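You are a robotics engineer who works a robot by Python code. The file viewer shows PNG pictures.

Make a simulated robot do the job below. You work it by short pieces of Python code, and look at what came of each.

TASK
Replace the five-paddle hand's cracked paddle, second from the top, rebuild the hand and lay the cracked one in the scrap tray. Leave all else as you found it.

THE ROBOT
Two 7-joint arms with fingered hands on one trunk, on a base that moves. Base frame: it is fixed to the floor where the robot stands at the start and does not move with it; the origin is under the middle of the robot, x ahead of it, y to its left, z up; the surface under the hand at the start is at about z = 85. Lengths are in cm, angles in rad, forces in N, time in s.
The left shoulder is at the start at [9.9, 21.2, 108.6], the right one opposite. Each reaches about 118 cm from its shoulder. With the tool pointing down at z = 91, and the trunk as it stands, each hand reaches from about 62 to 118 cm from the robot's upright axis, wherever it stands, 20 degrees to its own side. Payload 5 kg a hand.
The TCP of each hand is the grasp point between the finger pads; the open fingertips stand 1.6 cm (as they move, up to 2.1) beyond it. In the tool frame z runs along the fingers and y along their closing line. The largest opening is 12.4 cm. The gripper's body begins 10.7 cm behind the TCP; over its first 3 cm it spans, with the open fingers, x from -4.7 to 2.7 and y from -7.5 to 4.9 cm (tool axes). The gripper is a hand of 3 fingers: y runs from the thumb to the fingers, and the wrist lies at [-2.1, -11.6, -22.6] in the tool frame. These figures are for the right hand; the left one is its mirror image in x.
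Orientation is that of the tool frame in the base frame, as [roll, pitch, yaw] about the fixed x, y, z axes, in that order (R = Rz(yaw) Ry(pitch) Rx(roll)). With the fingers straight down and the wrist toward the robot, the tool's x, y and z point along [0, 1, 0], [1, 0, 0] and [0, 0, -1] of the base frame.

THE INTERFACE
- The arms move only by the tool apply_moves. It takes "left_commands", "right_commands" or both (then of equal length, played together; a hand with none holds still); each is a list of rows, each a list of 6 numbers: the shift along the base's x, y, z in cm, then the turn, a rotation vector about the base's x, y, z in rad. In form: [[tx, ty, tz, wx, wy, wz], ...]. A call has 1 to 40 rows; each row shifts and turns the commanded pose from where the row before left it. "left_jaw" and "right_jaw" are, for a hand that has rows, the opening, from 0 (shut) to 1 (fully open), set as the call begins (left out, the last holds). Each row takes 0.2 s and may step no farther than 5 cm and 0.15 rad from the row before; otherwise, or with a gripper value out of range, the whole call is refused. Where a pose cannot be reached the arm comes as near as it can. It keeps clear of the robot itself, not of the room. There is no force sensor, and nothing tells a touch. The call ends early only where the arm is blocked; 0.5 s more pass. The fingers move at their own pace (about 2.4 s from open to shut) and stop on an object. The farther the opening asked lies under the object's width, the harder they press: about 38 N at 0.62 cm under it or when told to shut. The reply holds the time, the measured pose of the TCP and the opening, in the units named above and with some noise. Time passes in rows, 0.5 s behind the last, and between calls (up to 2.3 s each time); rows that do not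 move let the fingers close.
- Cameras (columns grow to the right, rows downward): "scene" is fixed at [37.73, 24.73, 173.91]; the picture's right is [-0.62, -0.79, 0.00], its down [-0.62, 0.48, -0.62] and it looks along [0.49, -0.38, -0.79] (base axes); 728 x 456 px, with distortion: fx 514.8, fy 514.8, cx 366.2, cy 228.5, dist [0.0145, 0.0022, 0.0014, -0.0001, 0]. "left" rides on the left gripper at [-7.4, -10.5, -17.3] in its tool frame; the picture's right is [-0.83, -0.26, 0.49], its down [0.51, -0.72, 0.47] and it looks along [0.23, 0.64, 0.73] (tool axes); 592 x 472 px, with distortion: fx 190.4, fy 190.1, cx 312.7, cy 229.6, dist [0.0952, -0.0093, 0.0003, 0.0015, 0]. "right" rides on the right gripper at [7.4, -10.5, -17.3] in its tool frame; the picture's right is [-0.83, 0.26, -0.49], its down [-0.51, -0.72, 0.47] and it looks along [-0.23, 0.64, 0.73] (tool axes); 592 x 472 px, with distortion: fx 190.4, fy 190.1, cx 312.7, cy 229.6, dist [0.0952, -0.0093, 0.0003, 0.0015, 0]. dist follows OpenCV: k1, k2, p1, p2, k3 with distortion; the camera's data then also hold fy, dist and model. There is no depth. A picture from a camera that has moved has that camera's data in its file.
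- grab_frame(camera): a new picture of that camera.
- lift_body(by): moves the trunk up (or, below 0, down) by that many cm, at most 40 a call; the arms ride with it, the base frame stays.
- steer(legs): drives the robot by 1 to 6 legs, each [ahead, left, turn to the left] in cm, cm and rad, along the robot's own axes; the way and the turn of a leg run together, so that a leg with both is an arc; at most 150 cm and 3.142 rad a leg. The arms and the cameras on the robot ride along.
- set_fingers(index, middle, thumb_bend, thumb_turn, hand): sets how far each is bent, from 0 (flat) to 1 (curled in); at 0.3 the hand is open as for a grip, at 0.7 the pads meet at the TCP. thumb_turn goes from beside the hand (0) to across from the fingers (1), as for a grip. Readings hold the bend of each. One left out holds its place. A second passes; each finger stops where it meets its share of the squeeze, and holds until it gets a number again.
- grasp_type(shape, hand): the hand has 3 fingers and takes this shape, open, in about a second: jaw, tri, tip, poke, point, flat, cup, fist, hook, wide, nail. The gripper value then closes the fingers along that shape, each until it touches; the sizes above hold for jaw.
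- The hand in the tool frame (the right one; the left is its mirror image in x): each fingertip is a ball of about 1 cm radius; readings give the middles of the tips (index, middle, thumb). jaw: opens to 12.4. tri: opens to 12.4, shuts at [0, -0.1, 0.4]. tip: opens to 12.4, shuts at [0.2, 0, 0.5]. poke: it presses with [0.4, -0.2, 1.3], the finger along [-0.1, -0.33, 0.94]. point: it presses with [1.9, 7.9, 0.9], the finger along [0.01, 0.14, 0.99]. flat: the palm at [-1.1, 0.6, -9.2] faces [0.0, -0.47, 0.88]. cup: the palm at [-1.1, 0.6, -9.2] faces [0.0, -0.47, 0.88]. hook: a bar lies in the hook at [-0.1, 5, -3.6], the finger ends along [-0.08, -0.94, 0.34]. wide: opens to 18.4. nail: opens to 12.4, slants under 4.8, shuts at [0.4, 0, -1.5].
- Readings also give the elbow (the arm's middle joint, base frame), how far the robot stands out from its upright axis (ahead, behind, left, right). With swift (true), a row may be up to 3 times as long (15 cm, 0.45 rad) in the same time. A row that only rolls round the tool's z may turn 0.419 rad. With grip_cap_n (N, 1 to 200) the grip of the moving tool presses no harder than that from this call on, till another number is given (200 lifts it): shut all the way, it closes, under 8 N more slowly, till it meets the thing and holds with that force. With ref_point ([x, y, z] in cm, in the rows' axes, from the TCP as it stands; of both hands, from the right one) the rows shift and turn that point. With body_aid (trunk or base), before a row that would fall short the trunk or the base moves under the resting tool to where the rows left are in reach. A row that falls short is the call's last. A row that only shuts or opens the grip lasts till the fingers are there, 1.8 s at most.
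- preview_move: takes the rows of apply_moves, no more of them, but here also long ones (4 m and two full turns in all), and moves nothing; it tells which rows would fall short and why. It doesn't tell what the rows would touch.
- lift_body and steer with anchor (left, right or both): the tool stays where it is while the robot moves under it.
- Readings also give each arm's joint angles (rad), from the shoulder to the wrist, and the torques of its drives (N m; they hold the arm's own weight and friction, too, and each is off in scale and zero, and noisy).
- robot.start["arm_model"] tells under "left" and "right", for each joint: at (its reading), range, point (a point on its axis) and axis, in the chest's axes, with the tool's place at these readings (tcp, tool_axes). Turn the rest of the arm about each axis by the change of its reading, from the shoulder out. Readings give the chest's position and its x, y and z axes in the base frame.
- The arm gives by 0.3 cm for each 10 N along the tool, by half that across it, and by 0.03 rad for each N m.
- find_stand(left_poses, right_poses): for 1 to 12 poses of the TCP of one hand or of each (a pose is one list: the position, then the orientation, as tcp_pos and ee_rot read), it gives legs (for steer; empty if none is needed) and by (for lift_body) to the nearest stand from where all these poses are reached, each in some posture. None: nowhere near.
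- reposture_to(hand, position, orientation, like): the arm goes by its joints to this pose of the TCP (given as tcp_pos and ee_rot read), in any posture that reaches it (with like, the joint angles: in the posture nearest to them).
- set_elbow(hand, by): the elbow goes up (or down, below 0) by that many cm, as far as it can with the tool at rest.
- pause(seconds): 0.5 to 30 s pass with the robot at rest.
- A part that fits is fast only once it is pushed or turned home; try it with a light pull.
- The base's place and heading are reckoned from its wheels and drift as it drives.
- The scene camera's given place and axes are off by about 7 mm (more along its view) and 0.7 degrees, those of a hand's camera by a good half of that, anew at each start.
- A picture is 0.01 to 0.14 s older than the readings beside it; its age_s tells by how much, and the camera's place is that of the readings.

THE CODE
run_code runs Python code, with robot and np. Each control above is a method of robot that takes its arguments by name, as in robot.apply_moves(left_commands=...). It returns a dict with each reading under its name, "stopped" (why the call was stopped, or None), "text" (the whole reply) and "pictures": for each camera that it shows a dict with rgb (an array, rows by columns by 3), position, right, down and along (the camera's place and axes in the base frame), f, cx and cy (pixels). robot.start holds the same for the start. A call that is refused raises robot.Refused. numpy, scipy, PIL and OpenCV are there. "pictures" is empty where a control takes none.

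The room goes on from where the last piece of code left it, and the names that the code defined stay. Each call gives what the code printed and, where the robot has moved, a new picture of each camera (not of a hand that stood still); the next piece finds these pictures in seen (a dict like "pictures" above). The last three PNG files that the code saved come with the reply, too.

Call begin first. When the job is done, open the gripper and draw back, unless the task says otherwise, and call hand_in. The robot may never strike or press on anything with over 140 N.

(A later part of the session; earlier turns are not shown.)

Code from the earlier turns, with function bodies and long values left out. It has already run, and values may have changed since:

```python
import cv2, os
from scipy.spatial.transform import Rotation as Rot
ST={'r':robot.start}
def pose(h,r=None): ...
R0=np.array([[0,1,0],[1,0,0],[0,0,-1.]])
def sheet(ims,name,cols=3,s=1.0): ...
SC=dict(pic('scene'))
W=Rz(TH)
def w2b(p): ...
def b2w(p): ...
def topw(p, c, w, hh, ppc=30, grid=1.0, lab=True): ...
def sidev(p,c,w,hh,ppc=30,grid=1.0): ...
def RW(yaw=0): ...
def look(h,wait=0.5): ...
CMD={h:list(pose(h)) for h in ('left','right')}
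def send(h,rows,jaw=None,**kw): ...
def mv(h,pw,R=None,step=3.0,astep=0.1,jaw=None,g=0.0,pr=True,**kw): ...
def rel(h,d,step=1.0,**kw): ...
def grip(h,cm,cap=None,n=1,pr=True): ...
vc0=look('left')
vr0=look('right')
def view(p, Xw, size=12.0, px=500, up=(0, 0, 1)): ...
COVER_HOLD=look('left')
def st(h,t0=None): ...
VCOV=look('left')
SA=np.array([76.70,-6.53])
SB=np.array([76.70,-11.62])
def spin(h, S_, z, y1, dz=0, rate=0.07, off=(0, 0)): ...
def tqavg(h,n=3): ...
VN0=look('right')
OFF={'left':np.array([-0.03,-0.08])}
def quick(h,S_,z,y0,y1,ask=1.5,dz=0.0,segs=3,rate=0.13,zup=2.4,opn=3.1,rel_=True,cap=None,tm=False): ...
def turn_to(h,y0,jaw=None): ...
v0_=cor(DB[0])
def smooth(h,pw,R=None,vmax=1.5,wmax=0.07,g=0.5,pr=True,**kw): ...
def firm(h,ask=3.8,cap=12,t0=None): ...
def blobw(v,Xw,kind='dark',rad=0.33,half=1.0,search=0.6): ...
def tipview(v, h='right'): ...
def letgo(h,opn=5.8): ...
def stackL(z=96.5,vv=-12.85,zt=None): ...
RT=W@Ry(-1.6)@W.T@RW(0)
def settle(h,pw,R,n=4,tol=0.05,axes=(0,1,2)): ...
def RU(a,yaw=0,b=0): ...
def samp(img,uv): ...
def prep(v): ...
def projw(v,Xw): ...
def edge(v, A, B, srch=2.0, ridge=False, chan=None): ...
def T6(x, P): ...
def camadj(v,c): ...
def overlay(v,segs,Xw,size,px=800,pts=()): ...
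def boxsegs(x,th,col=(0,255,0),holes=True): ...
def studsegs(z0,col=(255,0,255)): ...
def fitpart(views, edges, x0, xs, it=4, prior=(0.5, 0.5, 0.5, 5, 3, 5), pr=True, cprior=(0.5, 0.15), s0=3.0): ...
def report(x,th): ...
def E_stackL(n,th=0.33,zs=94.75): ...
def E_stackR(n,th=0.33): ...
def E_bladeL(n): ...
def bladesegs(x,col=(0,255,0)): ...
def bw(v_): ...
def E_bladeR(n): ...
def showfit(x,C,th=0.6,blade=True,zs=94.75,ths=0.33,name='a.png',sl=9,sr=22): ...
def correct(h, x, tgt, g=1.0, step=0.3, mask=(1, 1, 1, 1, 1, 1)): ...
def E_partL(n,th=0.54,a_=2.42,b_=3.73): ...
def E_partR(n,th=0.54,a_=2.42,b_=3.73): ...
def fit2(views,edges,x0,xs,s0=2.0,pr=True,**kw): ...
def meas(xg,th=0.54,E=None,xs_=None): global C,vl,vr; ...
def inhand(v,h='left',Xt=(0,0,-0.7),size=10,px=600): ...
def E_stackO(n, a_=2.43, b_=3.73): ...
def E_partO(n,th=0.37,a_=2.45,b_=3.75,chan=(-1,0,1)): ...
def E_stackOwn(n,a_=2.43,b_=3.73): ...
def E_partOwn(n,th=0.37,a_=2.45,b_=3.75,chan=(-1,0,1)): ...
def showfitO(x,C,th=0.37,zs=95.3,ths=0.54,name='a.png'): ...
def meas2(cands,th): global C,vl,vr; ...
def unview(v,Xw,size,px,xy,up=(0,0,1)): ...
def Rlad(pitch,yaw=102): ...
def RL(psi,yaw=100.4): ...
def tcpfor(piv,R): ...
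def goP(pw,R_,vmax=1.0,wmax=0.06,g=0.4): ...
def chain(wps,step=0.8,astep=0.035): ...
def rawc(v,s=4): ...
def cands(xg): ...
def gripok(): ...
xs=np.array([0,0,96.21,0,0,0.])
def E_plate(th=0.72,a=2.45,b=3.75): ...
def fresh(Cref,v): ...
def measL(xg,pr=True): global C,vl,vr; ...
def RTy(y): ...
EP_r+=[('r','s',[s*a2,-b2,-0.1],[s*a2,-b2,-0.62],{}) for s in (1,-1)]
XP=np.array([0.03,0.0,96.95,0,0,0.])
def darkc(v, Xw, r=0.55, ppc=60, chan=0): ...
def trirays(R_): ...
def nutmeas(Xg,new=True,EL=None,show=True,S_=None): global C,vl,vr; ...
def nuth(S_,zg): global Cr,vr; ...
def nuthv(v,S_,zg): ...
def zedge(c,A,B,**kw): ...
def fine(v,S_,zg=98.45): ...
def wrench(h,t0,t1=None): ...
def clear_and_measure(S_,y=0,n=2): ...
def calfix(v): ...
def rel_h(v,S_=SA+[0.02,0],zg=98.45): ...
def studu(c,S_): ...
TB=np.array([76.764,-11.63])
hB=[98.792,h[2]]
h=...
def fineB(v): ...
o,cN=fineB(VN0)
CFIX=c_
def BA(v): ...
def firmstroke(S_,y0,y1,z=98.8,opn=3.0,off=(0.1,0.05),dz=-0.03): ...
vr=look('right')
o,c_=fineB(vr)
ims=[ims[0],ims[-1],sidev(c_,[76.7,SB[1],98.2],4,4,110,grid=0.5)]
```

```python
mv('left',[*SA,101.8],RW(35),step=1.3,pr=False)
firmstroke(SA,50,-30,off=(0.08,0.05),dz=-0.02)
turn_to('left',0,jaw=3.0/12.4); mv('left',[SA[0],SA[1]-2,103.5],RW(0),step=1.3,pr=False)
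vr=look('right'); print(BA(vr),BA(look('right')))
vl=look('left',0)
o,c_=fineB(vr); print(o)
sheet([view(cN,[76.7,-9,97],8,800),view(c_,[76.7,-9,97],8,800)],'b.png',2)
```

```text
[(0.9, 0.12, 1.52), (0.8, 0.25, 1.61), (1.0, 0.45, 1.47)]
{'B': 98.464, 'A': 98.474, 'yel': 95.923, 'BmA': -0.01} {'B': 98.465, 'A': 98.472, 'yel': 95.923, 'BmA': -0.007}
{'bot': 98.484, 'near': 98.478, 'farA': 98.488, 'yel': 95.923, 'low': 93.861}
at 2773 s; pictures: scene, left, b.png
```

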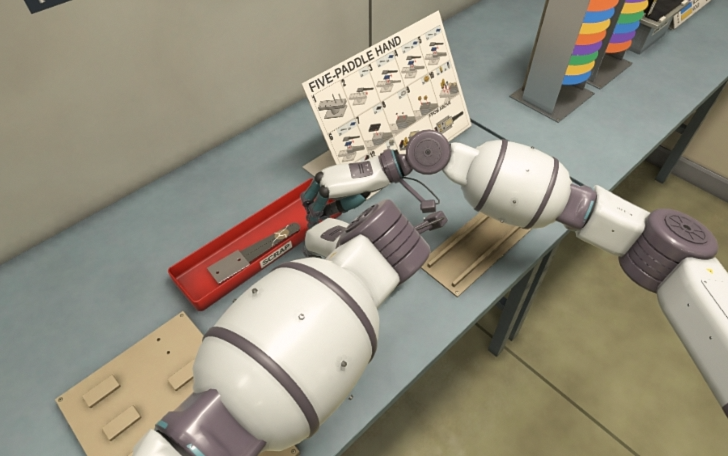

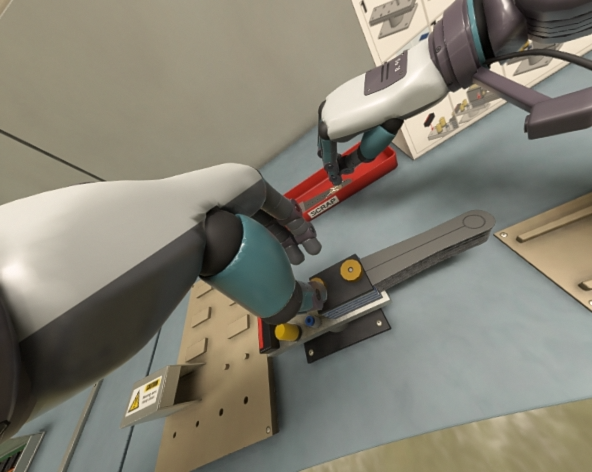

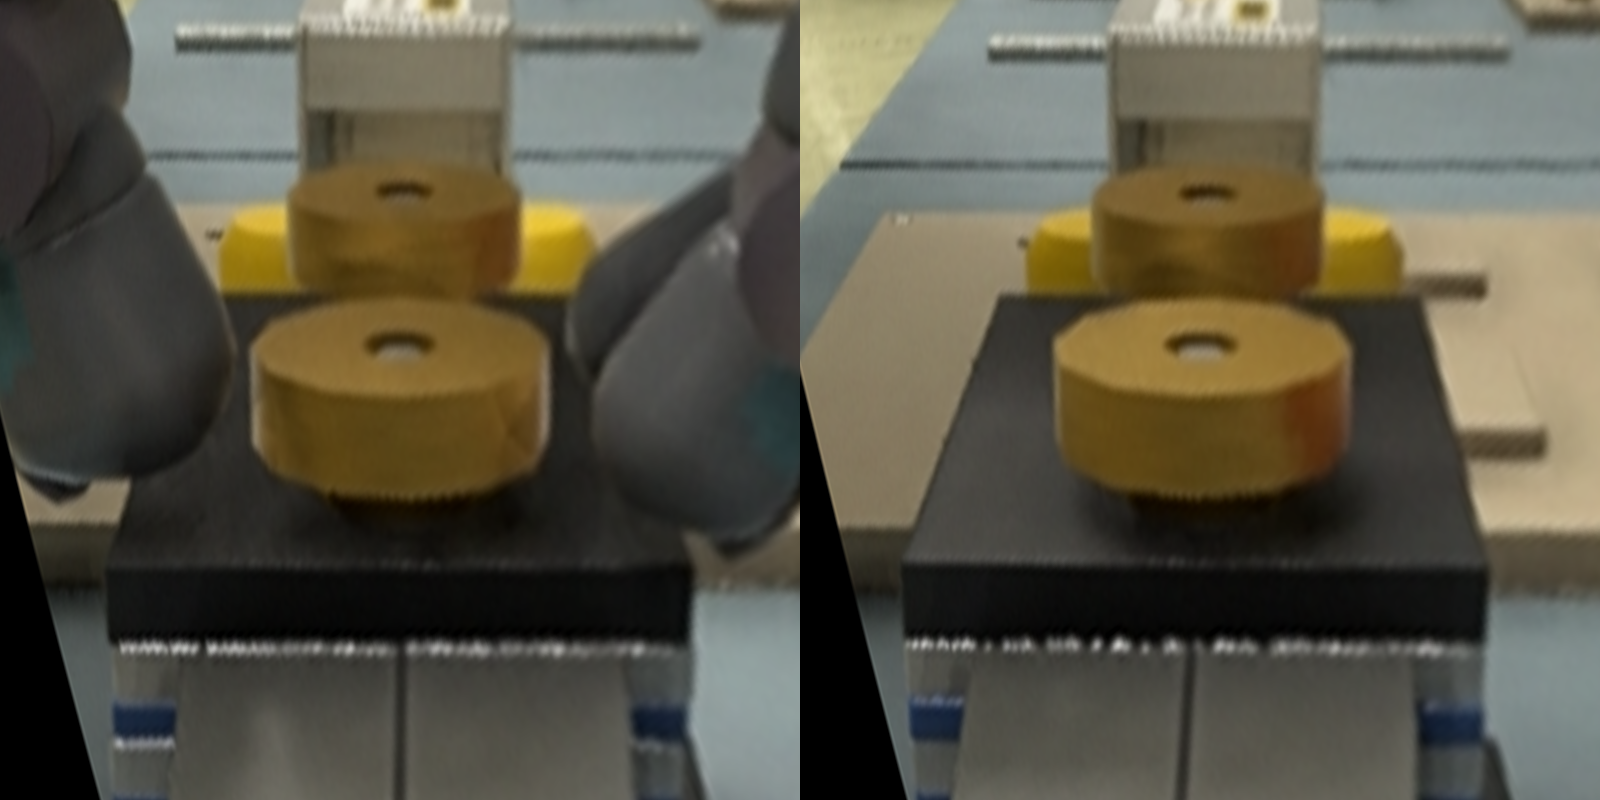

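```python
sheet([topw(vl,[76.7,-17,96.1],24,9,70,grid=1)],'a.png',1)
L=[]
for k,v in list(globals().items()):
    if isinstance(v,dict) and 'rgb' in v and 'position' in v: L.append((k,v.get('cam'),b2w(v['position']).round(0).tolist()))
print(L)
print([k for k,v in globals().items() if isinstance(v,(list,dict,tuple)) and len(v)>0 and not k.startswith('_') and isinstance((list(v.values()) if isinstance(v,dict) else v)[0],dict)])
grip('left',8.5,cap=200,pr=False)
smooth('left',[76.7,5,104],RW(0),vmax=3,g=0,pr=False)
smooth('left',[76.75,26,101],RW(0),vmax=3)
vl=look('left'); vr=look('right',0)
sheet([topw(vl,[76.75,31.3,94.0],14,10,60,grid=1),view(vr,[76.75,31.3,90.5],12,600)],'b.png',2)
```

```text
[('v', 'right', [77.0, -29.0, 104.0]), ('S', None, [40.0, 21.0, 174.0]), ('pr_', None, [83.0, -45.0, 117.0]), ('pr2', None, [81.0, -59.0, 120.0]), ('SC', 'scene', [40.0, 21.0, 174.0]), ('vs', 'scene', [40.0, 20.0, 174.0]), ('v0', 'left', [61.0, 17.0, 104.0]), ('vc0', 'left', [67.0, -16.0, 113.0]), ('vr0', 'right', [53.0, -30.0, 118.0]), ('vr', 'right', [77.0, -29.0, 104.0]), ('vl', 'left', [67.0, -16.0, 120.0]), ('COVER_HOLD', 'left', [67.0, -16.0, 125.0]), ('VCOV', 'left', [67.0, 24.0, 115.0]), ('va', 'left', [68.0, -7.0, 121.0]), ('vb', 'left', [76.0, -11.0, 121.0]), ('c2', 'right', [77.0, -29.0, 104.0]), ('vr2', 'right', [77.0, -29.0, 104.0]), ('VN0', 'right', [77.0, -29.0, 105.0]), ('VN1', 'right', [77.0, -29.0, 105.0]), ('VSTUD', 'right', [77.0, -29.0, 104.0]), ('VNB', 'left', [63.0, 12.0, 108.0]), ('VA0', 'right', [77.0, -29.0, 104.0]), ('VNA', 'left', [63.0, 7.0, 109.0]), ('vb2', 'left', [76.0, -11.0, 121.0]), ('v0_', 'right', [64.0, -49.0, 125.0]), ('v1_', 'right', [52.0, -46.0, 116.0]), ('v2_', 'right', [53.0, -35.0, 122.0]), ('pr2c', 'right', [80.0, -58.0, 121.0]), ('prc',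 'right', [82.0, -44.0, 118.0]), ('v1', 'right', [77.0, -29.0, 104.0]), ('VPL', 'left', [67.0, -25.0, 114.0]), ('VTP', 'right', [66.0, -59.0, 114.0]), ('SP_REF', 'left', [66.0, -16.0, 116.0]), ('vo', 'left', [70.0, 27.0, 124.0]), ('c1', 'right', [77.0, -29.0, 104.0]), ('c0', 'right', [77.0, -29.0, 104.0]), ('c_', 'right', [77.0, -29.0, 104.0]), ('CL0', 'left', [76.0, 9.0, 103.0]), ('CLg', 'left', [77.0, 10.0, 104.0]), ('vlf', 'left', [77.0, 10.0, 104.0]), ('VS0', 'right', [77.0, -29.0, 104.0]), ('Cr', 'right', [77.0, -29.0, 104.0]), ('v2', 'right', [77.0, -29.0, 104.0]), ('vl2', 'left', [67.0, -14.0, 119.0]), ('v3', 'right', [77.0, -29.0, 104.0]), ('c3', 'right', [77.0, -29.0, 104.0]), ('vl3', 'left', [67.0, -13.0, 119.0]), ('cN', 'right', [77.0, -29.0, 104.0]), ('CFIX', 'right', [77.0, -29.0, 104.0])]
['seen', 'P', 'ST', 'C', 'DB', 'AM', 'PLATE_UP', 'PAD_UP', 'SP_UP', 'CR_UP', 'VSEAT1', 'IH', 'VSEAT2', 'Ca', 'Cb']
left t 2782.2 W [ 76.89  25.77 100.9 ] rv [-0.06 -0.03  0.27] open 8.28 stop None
at 2784 s; pictures: scene, left, a.png, b.png
```

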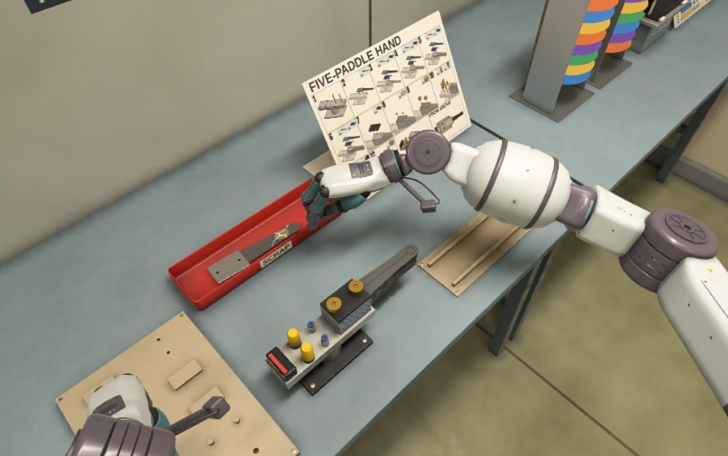

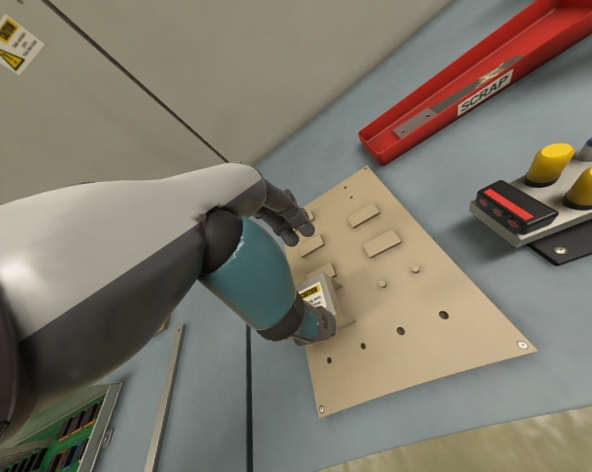

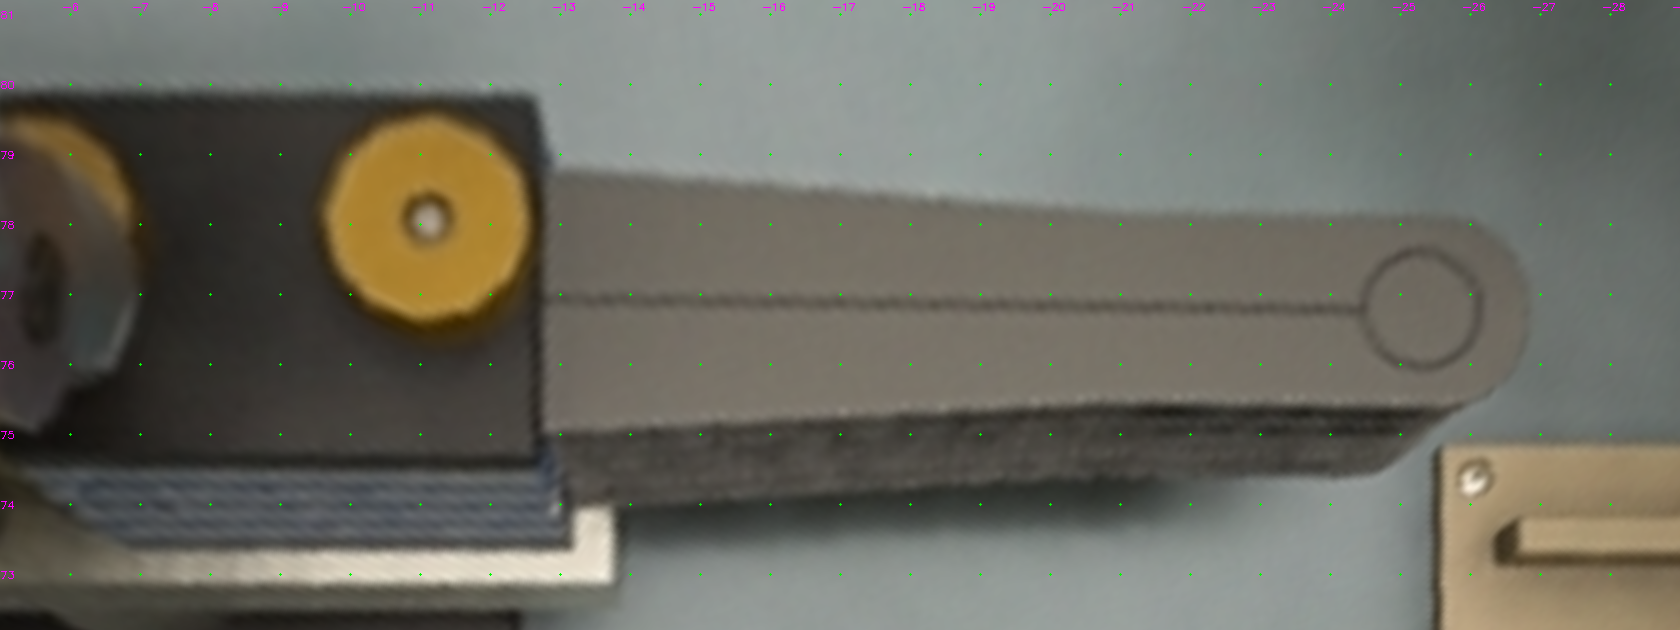

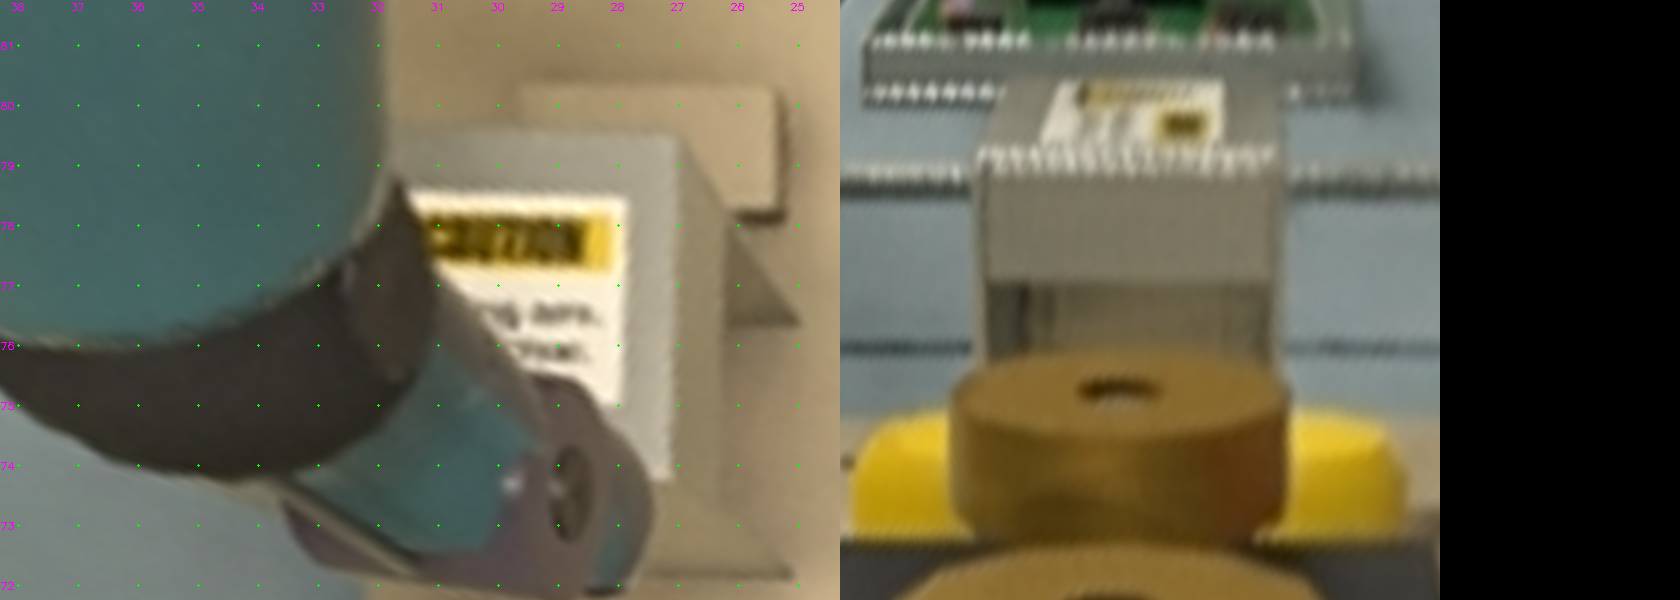

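```python
for k in ('vc0','COVER_HOLD','VCOV'):
    v=globals()[k]; print(k, b2w(v['tp']).round(2) if 'tp' in v else None, np.degrees(Rot.from_matrix(W.T@v['tR']@R0.T).as_rotvec()).round(1) if 'tR' in v else None)
sheet([view(vc0,[76.75,-9.2,96],16,620),view(COVER_HOLD,b2w(COVER_HOLD['tp']),16,620),view(VCOV,[76.75,31.3,90.5],16,620),view(vr0,[76.75,-9.2,96],16,620),view(SC,[76.75,-9.2,96],20,620),view(v0_,[76.75,-9.2,96],16,620)],'b.png',3)
```

```text
vc0 [76.72 -9.29 96.89] [-0.1  0.3 -0.1]
COVER_HOLD [ 76.79  -9.02 108.68] [-0.  -0.2 -0.1]
VCOV [76.81 31.02 99.09] [-0.2  0.1  0.1]
at 2784 s; pictures: b.png
```

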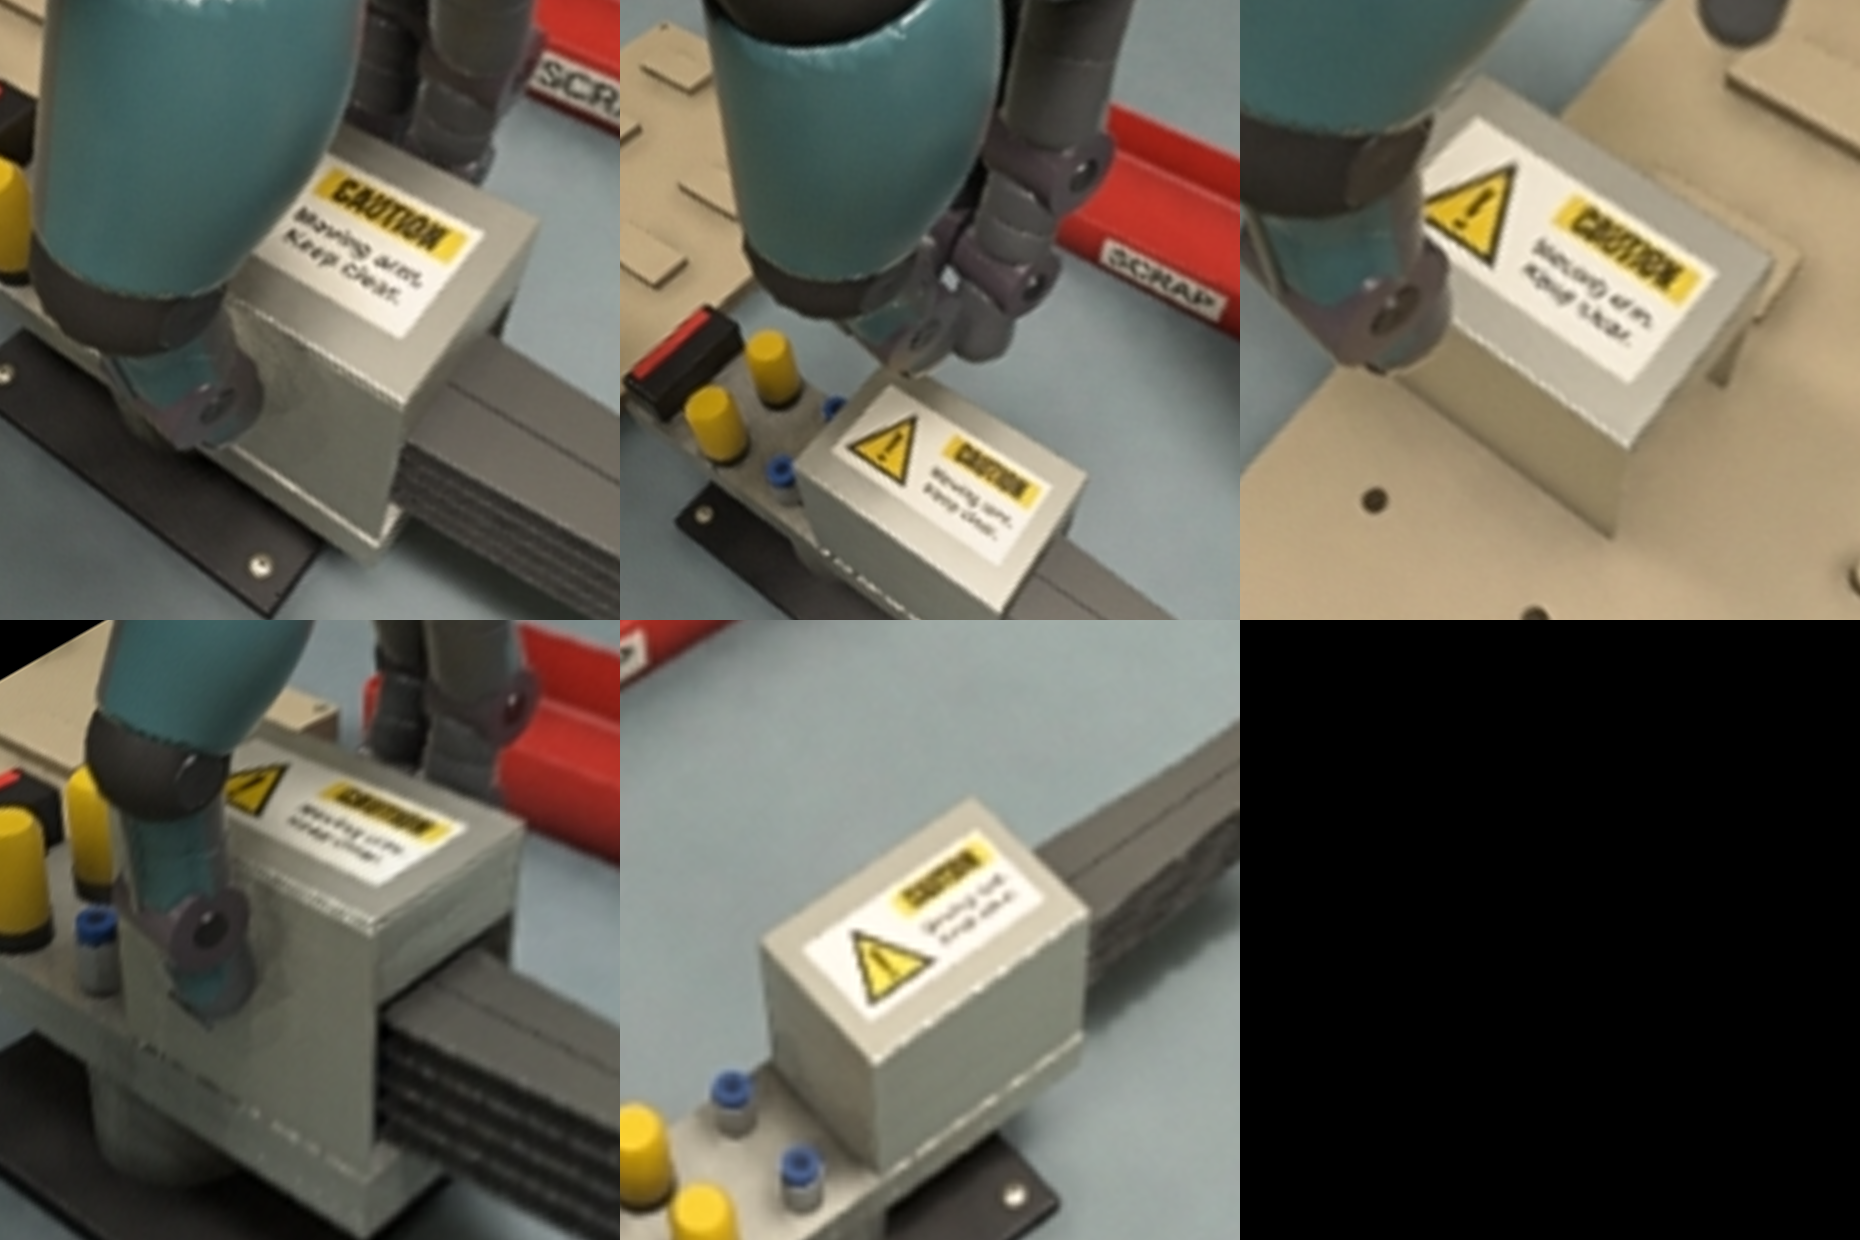

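```python
smooth('left',[76.75,31.2,99.0],RW(0),vmax=2)
vl=look('left')
def covsegs(x,a=2.85,b=4.325,hh=7.45,lip=2.6,col=(0,255,0)):
    P=lambda *p:T6(x,list(p)); S=[]
    c=[(a,b),(-a,b),(-a,-b),(a,-b)]
    for i in range(4):
        p,q=c[i],c[(i+1)%4]
        S.append((*P([*p,0],[*q,0]),col)); S.append((*P([*p,0],[*p,-hh]),col))
        zz=-lip if i==2 else -hh
        S.append((*P([*p,zz],[*q,zz]),col))
    return S
xb=np.array([0.05,31.3+9.075,94.0,0,0,0]); xseat=np.array([0.05,-0.125,99.45,0,0,0])
sheet([overlay(vl,covsegs(xb),[76.75,31.3,90.5],13,620),overlay(VCOV,covsegs(xb),[76.75,31.3,90.5],13,620),overlay(vr,covsegs(xb),[76.75,27,91],9,620),overlay(vc0,covsegs(xseat),[76.75,-9.2,96],13,620),overlay(COVER_HOLD,covsegs(xseat),[76.75,-9.2,96],14,620),overlay(vr0,covsegs(xseat),[76.75,-9.2,96],13,620)],'b.png',3)
```

```text
left t 2788.4 W [76.72 31.26 99.17] rv [-0.06 -0.03  0.27] open 8.28 stop None
at 2790 s; pictures: scene, left, b.png
```

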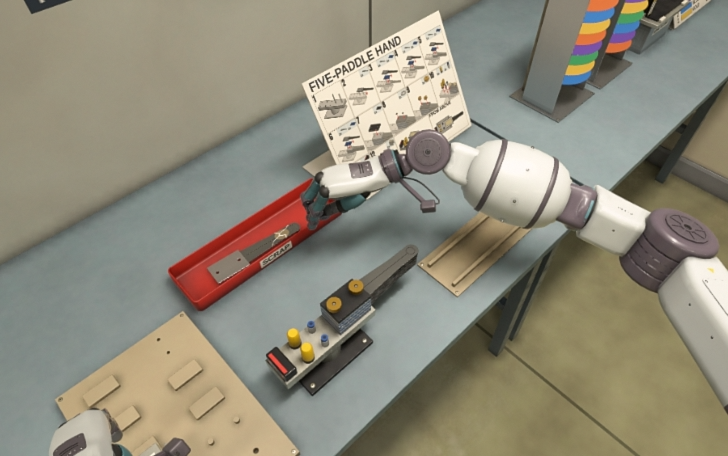

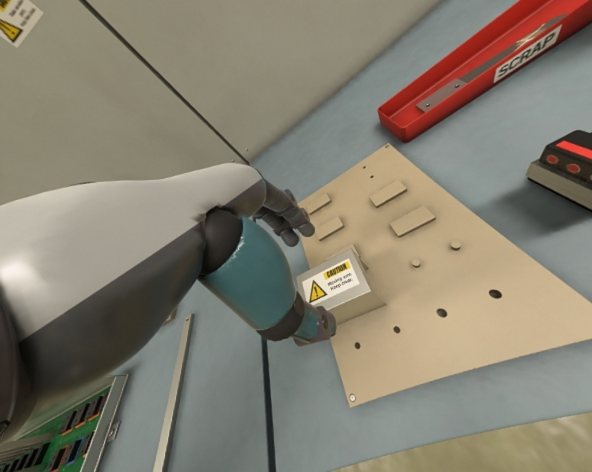

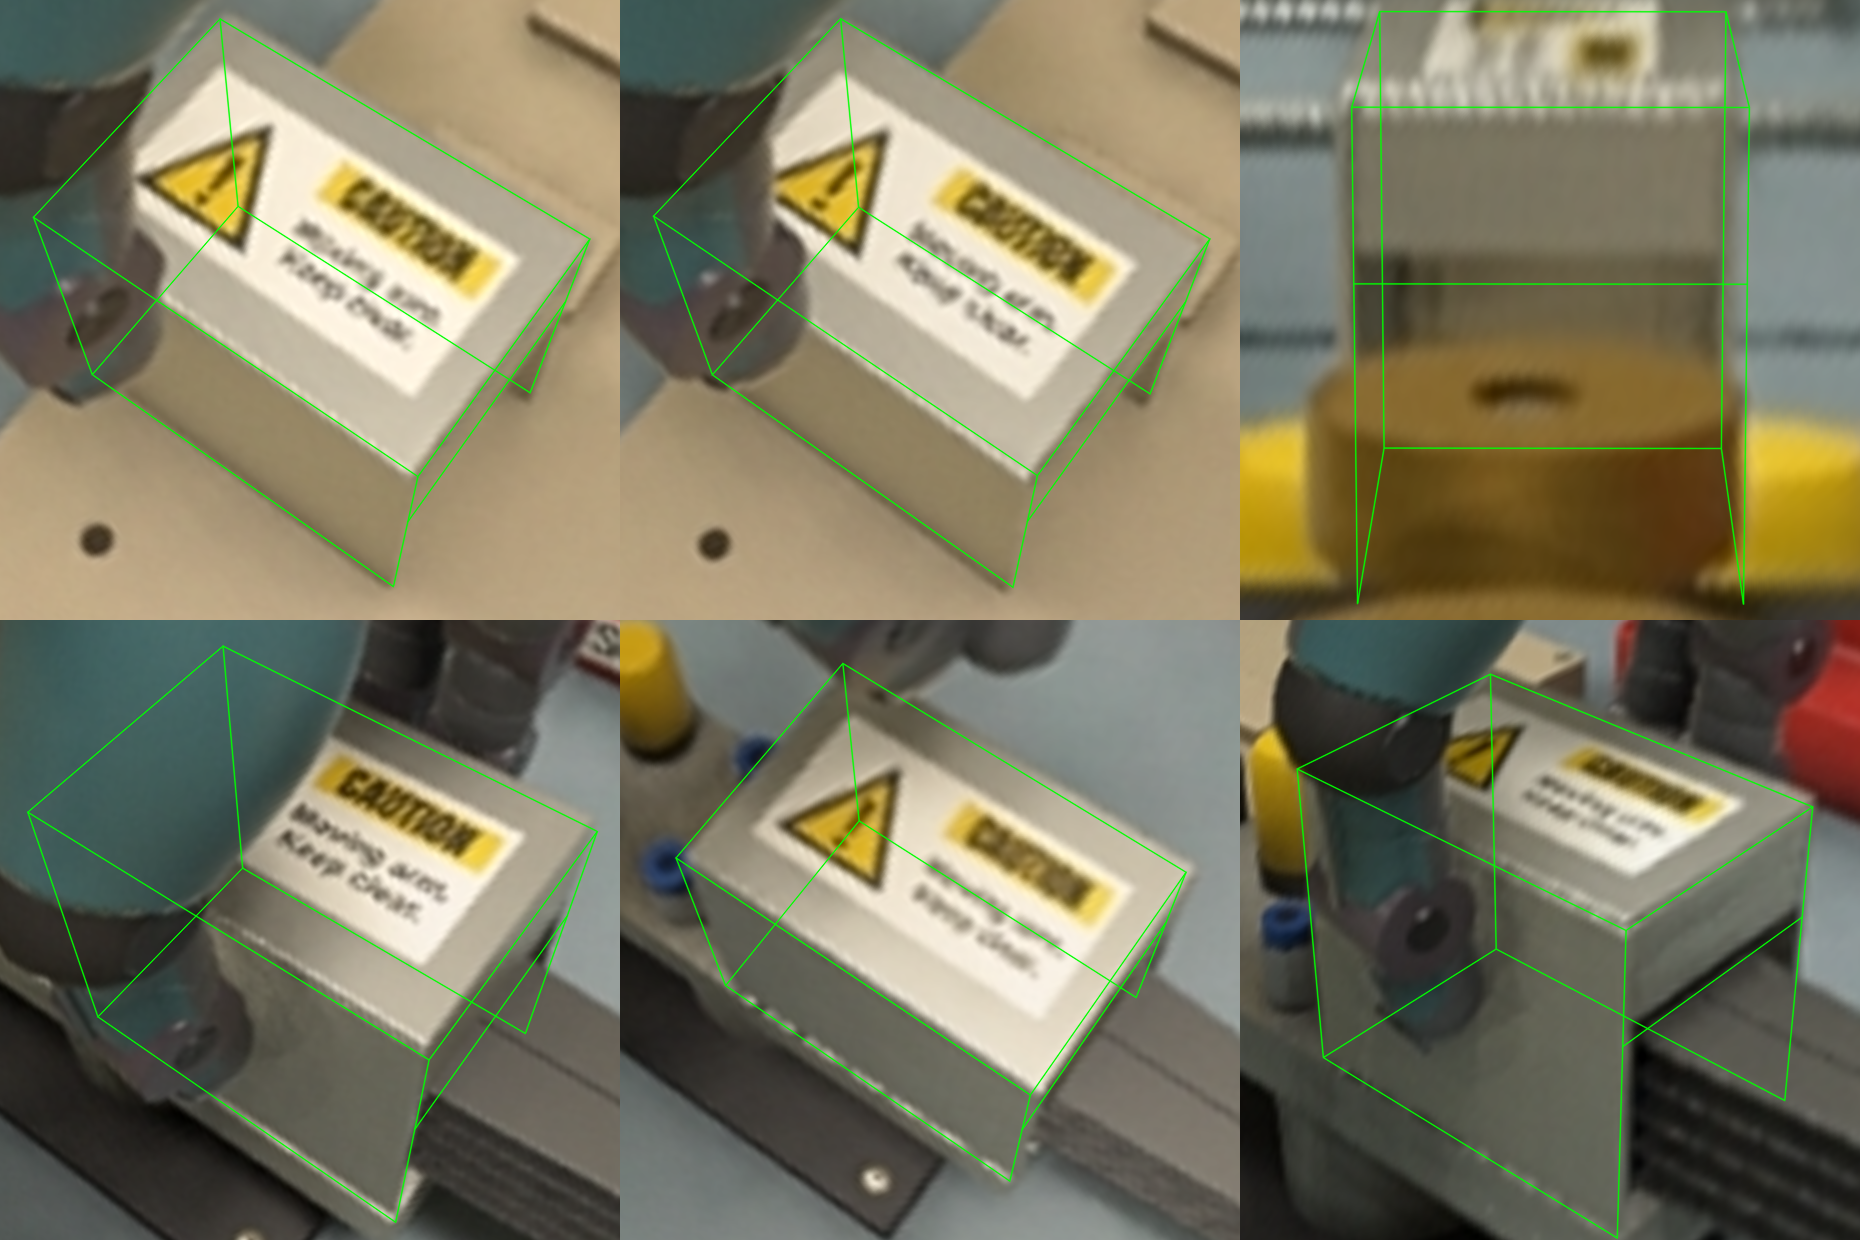

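```python
PC=np.array([76.72,31.25])
smooth('left',[*PC,94.5],RTy(0),vmax=1.5,g=0,pr=False)
grip('left',7.2,pr=False)
smooth('left',[*PC,90.1],RTy(0),vmax=1.0); settle('left',[*PC,90.1],RTy(0),n=2)
t0=tqavg('left',2); st('left',t0)
va_=look('left',0)
grip('left',4.8,cap=3,pr=False); st('left',t0)
send('left',[[0]*6]*2,grip_cap_n=5); st('left',t0)
vb_=look('left',0)
rel('left',[0,0,1.2],step=0.3,pr=False); st('left',t0)
vc_=look('left',0.5); st('left',t0)
sheet([inhand(v,'left',(0,0,0),14,620) if v is vc_ else view(v,b2w(v['tp']),14,620) for v in (va_,vb_,vc_)],'b.png',3)
```

```text
left t 2797.4 W [76.79 31.3  90.14] rv [-0.17 -1.58 -0.07] open 7.15 stop None
  t 2799.8 tcp [76.79 31.3  90.14] open 7.15 tips [[81.43, 30.1, 89.85], [81.43, 32.5, 89.74], [72.09, 31.32, 89.66]] [ 1.  -0.8 -1.3]
  t 2801.6 tcp [76.78 31.3  90.14] open 5.65 tips [[80.56, 30.09, 89.77], [80.58, 32.53, 89.72], [72.92, 31.29, 89.63]] [ 1.  -2.  -0.5]
  t 2802.5 tcp [76.8  31.3  90.13] open 5.41 tips [[80.46, 29.98, 89.7], [80.51, 32.48, 89.73], [73.08, 31.34, 89.71]] [-1.6 -0.8  0.8]
  t 2804.8 tcp [76.7  31.46 91.29] open 5.36 tips [[80.31, 30.2, 90.85], [80.42, 32.64, 90.89], [72.97, 31.47, 90.76]] [-0.3 -2.  -2.2]
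  t 2805.6 tcp [76.69 31.46 91.3 ] open 5.31 tips [[80.3, 30.2, 90.86], [80.41, 32.64, 90.9], [72.96, 31.47, 90.77]] [ 1.5 -1.9 -2.2]
at 2806 s; pictures: scene, left, b.png
```

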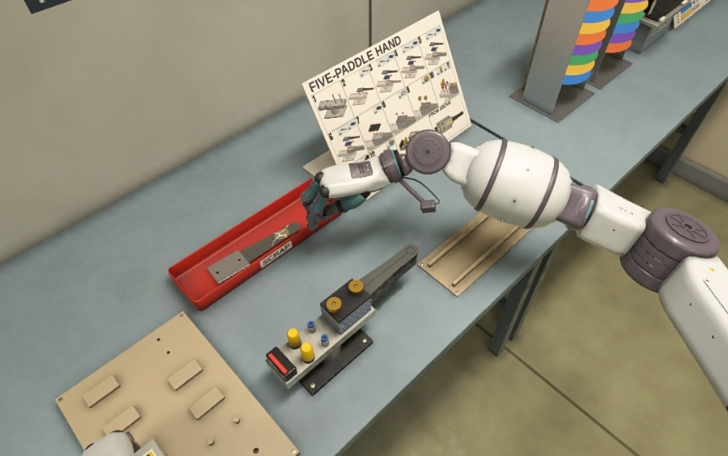

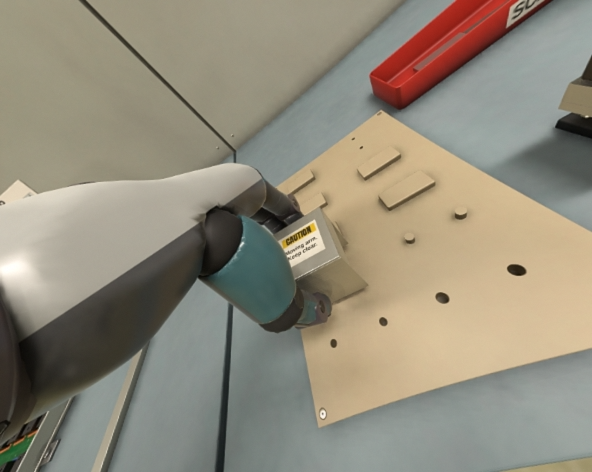

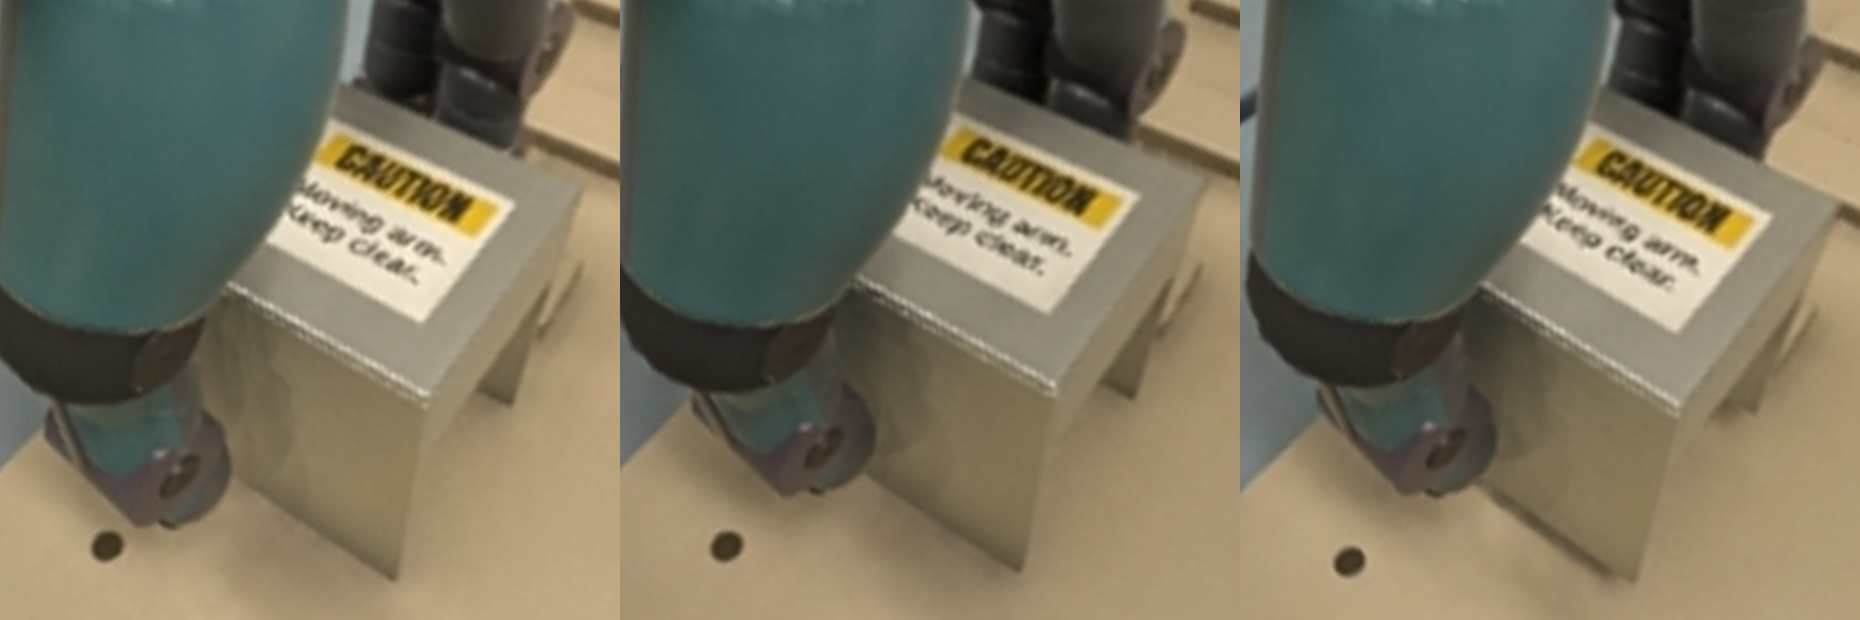

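```python
ca,cb,ch,cl=2.85,4.325,7.45,2.35
EC_l=[('l','p',[ca,-1.6,0],[ca,-4.0,0],{}),('l','p',[ca,1.0,0],[ca,-1.0,0],{'w':0.6}),('l','p',[-ca,-0.8,0],[-ca,-4.0,0],{'w':0.6}),('l','p',[2.4,-cb,0],[-2.4,-cb,0],{'w':0.4}),
      ('l','p',[-ca,-cb,-3],[-ca,-cb,-7],{}),('l','p',[-ca,-1.0,-ch],[-ca,-4.0,-ch],{}),('l','p',[ca,-cb,-3.5],[ca,-cb,-7.0],{})]
def labfit(v,x):
    return overlay(v,covsegs(x,lip=cl),T6(x,[0,-1.5,-3])[0],12,620)
def inh(v,x):
    # cover pose in tool frame
    c=w2b(T6(x,[0,0,0])[0]); Rc=W@Rot.from_rotvec(np.radians(x[3:6])).as_matrix()
    return (RT.T.T@v['tR'].T@(c-v['tp'])).round(2) if False else b2w(RT@v['tR'].T@(c-v['tp'])).round(2), np.degrees(Rot.from_matrix(W.T@RT@v['tR'].T@Rc).as_rotvec()).round(1)
vd_=look('left',1.5); st('left',t0)
ims=[]
for v,z in ((vb_,94.0),(vc_,95.1),(vd_,95.1)):
    x0=np.array([0.05,31.3+9.075,z,0,0,0]); x_,C_=fitpart({'l':v},EC_l,x0,xs,s0=3.0,pr=False,cprior=(0.01,0.005),prior=(0.15,0.5,0.3,6,1.5,1.5)); print(x_.round(2),inh(v,x_)); ims.append(labfit(v,x_))
sheet(ims,'b.png',3)
```

```text
t 2809.8 tcp [76.69 31.46 91.29] open 5.39 tips [[80.47, 30.25, 90.86], [80.41, 32.64, 90.89], [72.93, 31.35, 90.79]] [-1.9 -0.8 -1. ]
[ 0.   40.34 94.4  -0.5   0.17 -0.26] (array([-0.1 , -0.03,  4.27]), array([-0.4,  0.1, -0.2]))
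[-0.08 40.26 95.38  0.43 -0.22 -0.33] (array([-0.08, -0.28,  4.08]), array([ 0.6, -0.2, -0.3]))
[-0.37 40.33 95.82 -2.24  1.69  0.99] (array([-0.36, -0.22,  4.53]), array([-2.1,  1.7,  1.1]))
at 2811 s; pictures: scene, b.png
```

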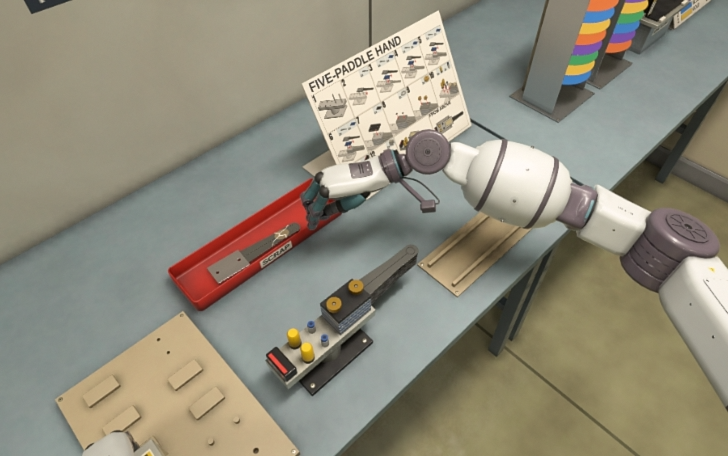

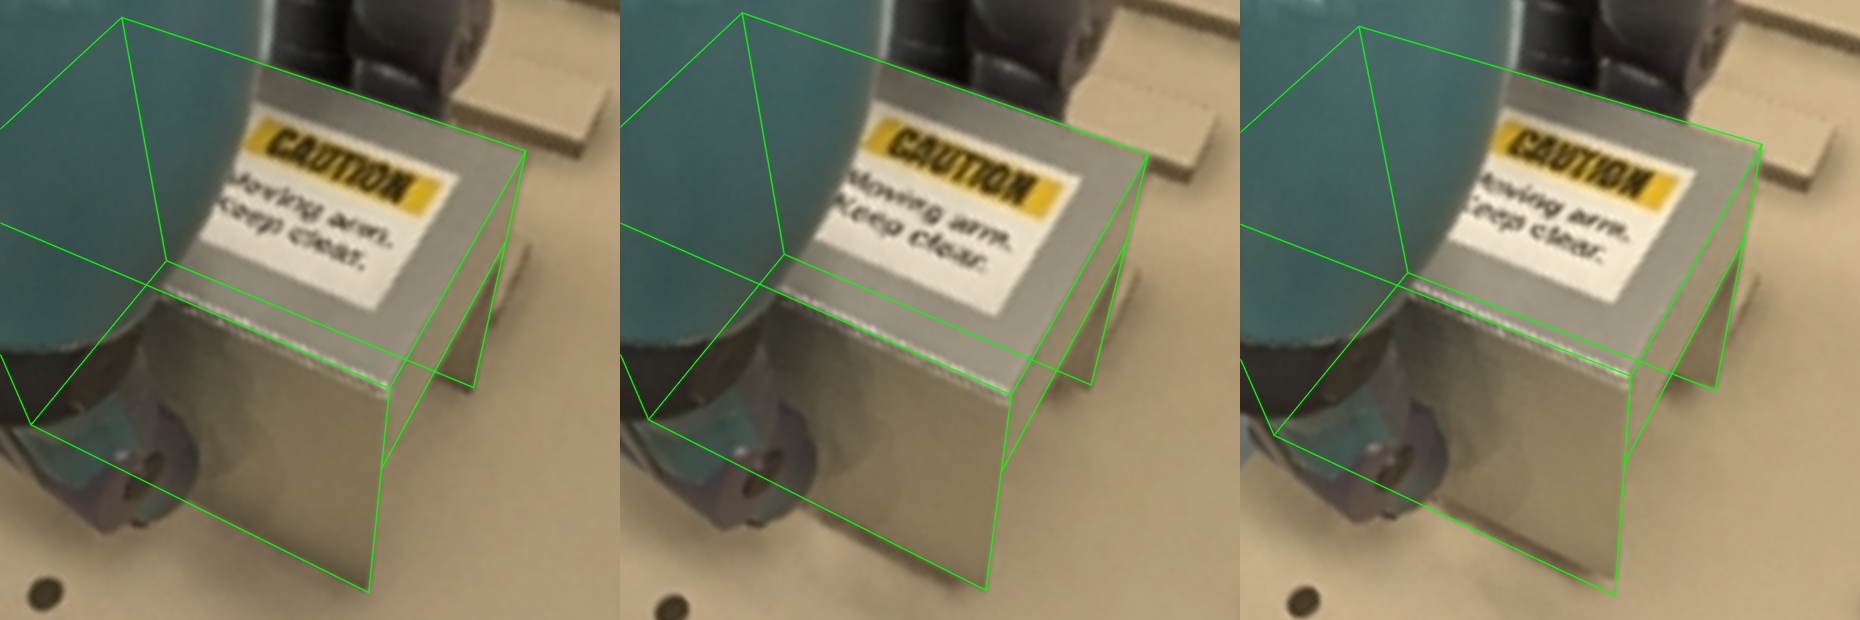

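```python
ve_=look('left',2.0); st('left',t0)
def crop(v): return cv2.resize(v['rgb'][195:325,270:385],None,fx=4,fy=4,interpolation=cv2.INTER_CUBIC)
sheet([crop(v) for v in (vb_,vc_,vd_,ve_)],'b.png',4)
def shiftm(a,b,box):
    y0,y1,x0,x1=box; A=cv2.cvtColor(a['rgb'],cv2.COLOR_RGB2GRAY)[y0:y1,x0:x1].astype(np.float32); B=cv2.cvtColor(b['rgb'],cv2.COLOR_RGB2GRAY)[y0-4:y1+4,x0-4:x1+4].astype(np.float32)
    A=cv2.resize(A,None,fx=8,fy=8,interpolation=cv2.INTER_CUBIC);B=cv2.resize(B,None,fx=8,fy=8,interpolation=cv2.INTER_CUBIC)
    r=cv2.matchTemplate(B,A,cv2.TM_CCOEFF_NORMED); iy,ix=np.unravel_index(r.argmax(),r.shape); return (ix-32)/8,(iy-32)/8,round(float(r.max()),2)
for v in (vc_,vd_,ve_): print(shiftm(vb_,v,(222,258,292,330)),shiftm(vb_,v,(270,298,340,372)))
```

```text
t 2814.6 tcp [76.69 31.46 91.29] open 5.46 tips [[80.47, 30.25, 90.86], [80.44, 32.82, 90.89], [72.93, 31.37, 90.94]] [-0.4 -0.3 -0.9]
(np.float64(1.375), np.float64(0.5), 0.97) (np.float64(1.375), np.float64(1.75), 0.88)
(np.float64(-1.375), np.float64(0.125), 0.97) (np.float64(1.625), np.float64(0.5), 0.88)
(np.float64(-0.75), np.float64(-0.375), 0.98) (np.float64(1.25), np.float64(1.375), 0.87)
at 2815 s; pictures: scene, b.png
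```

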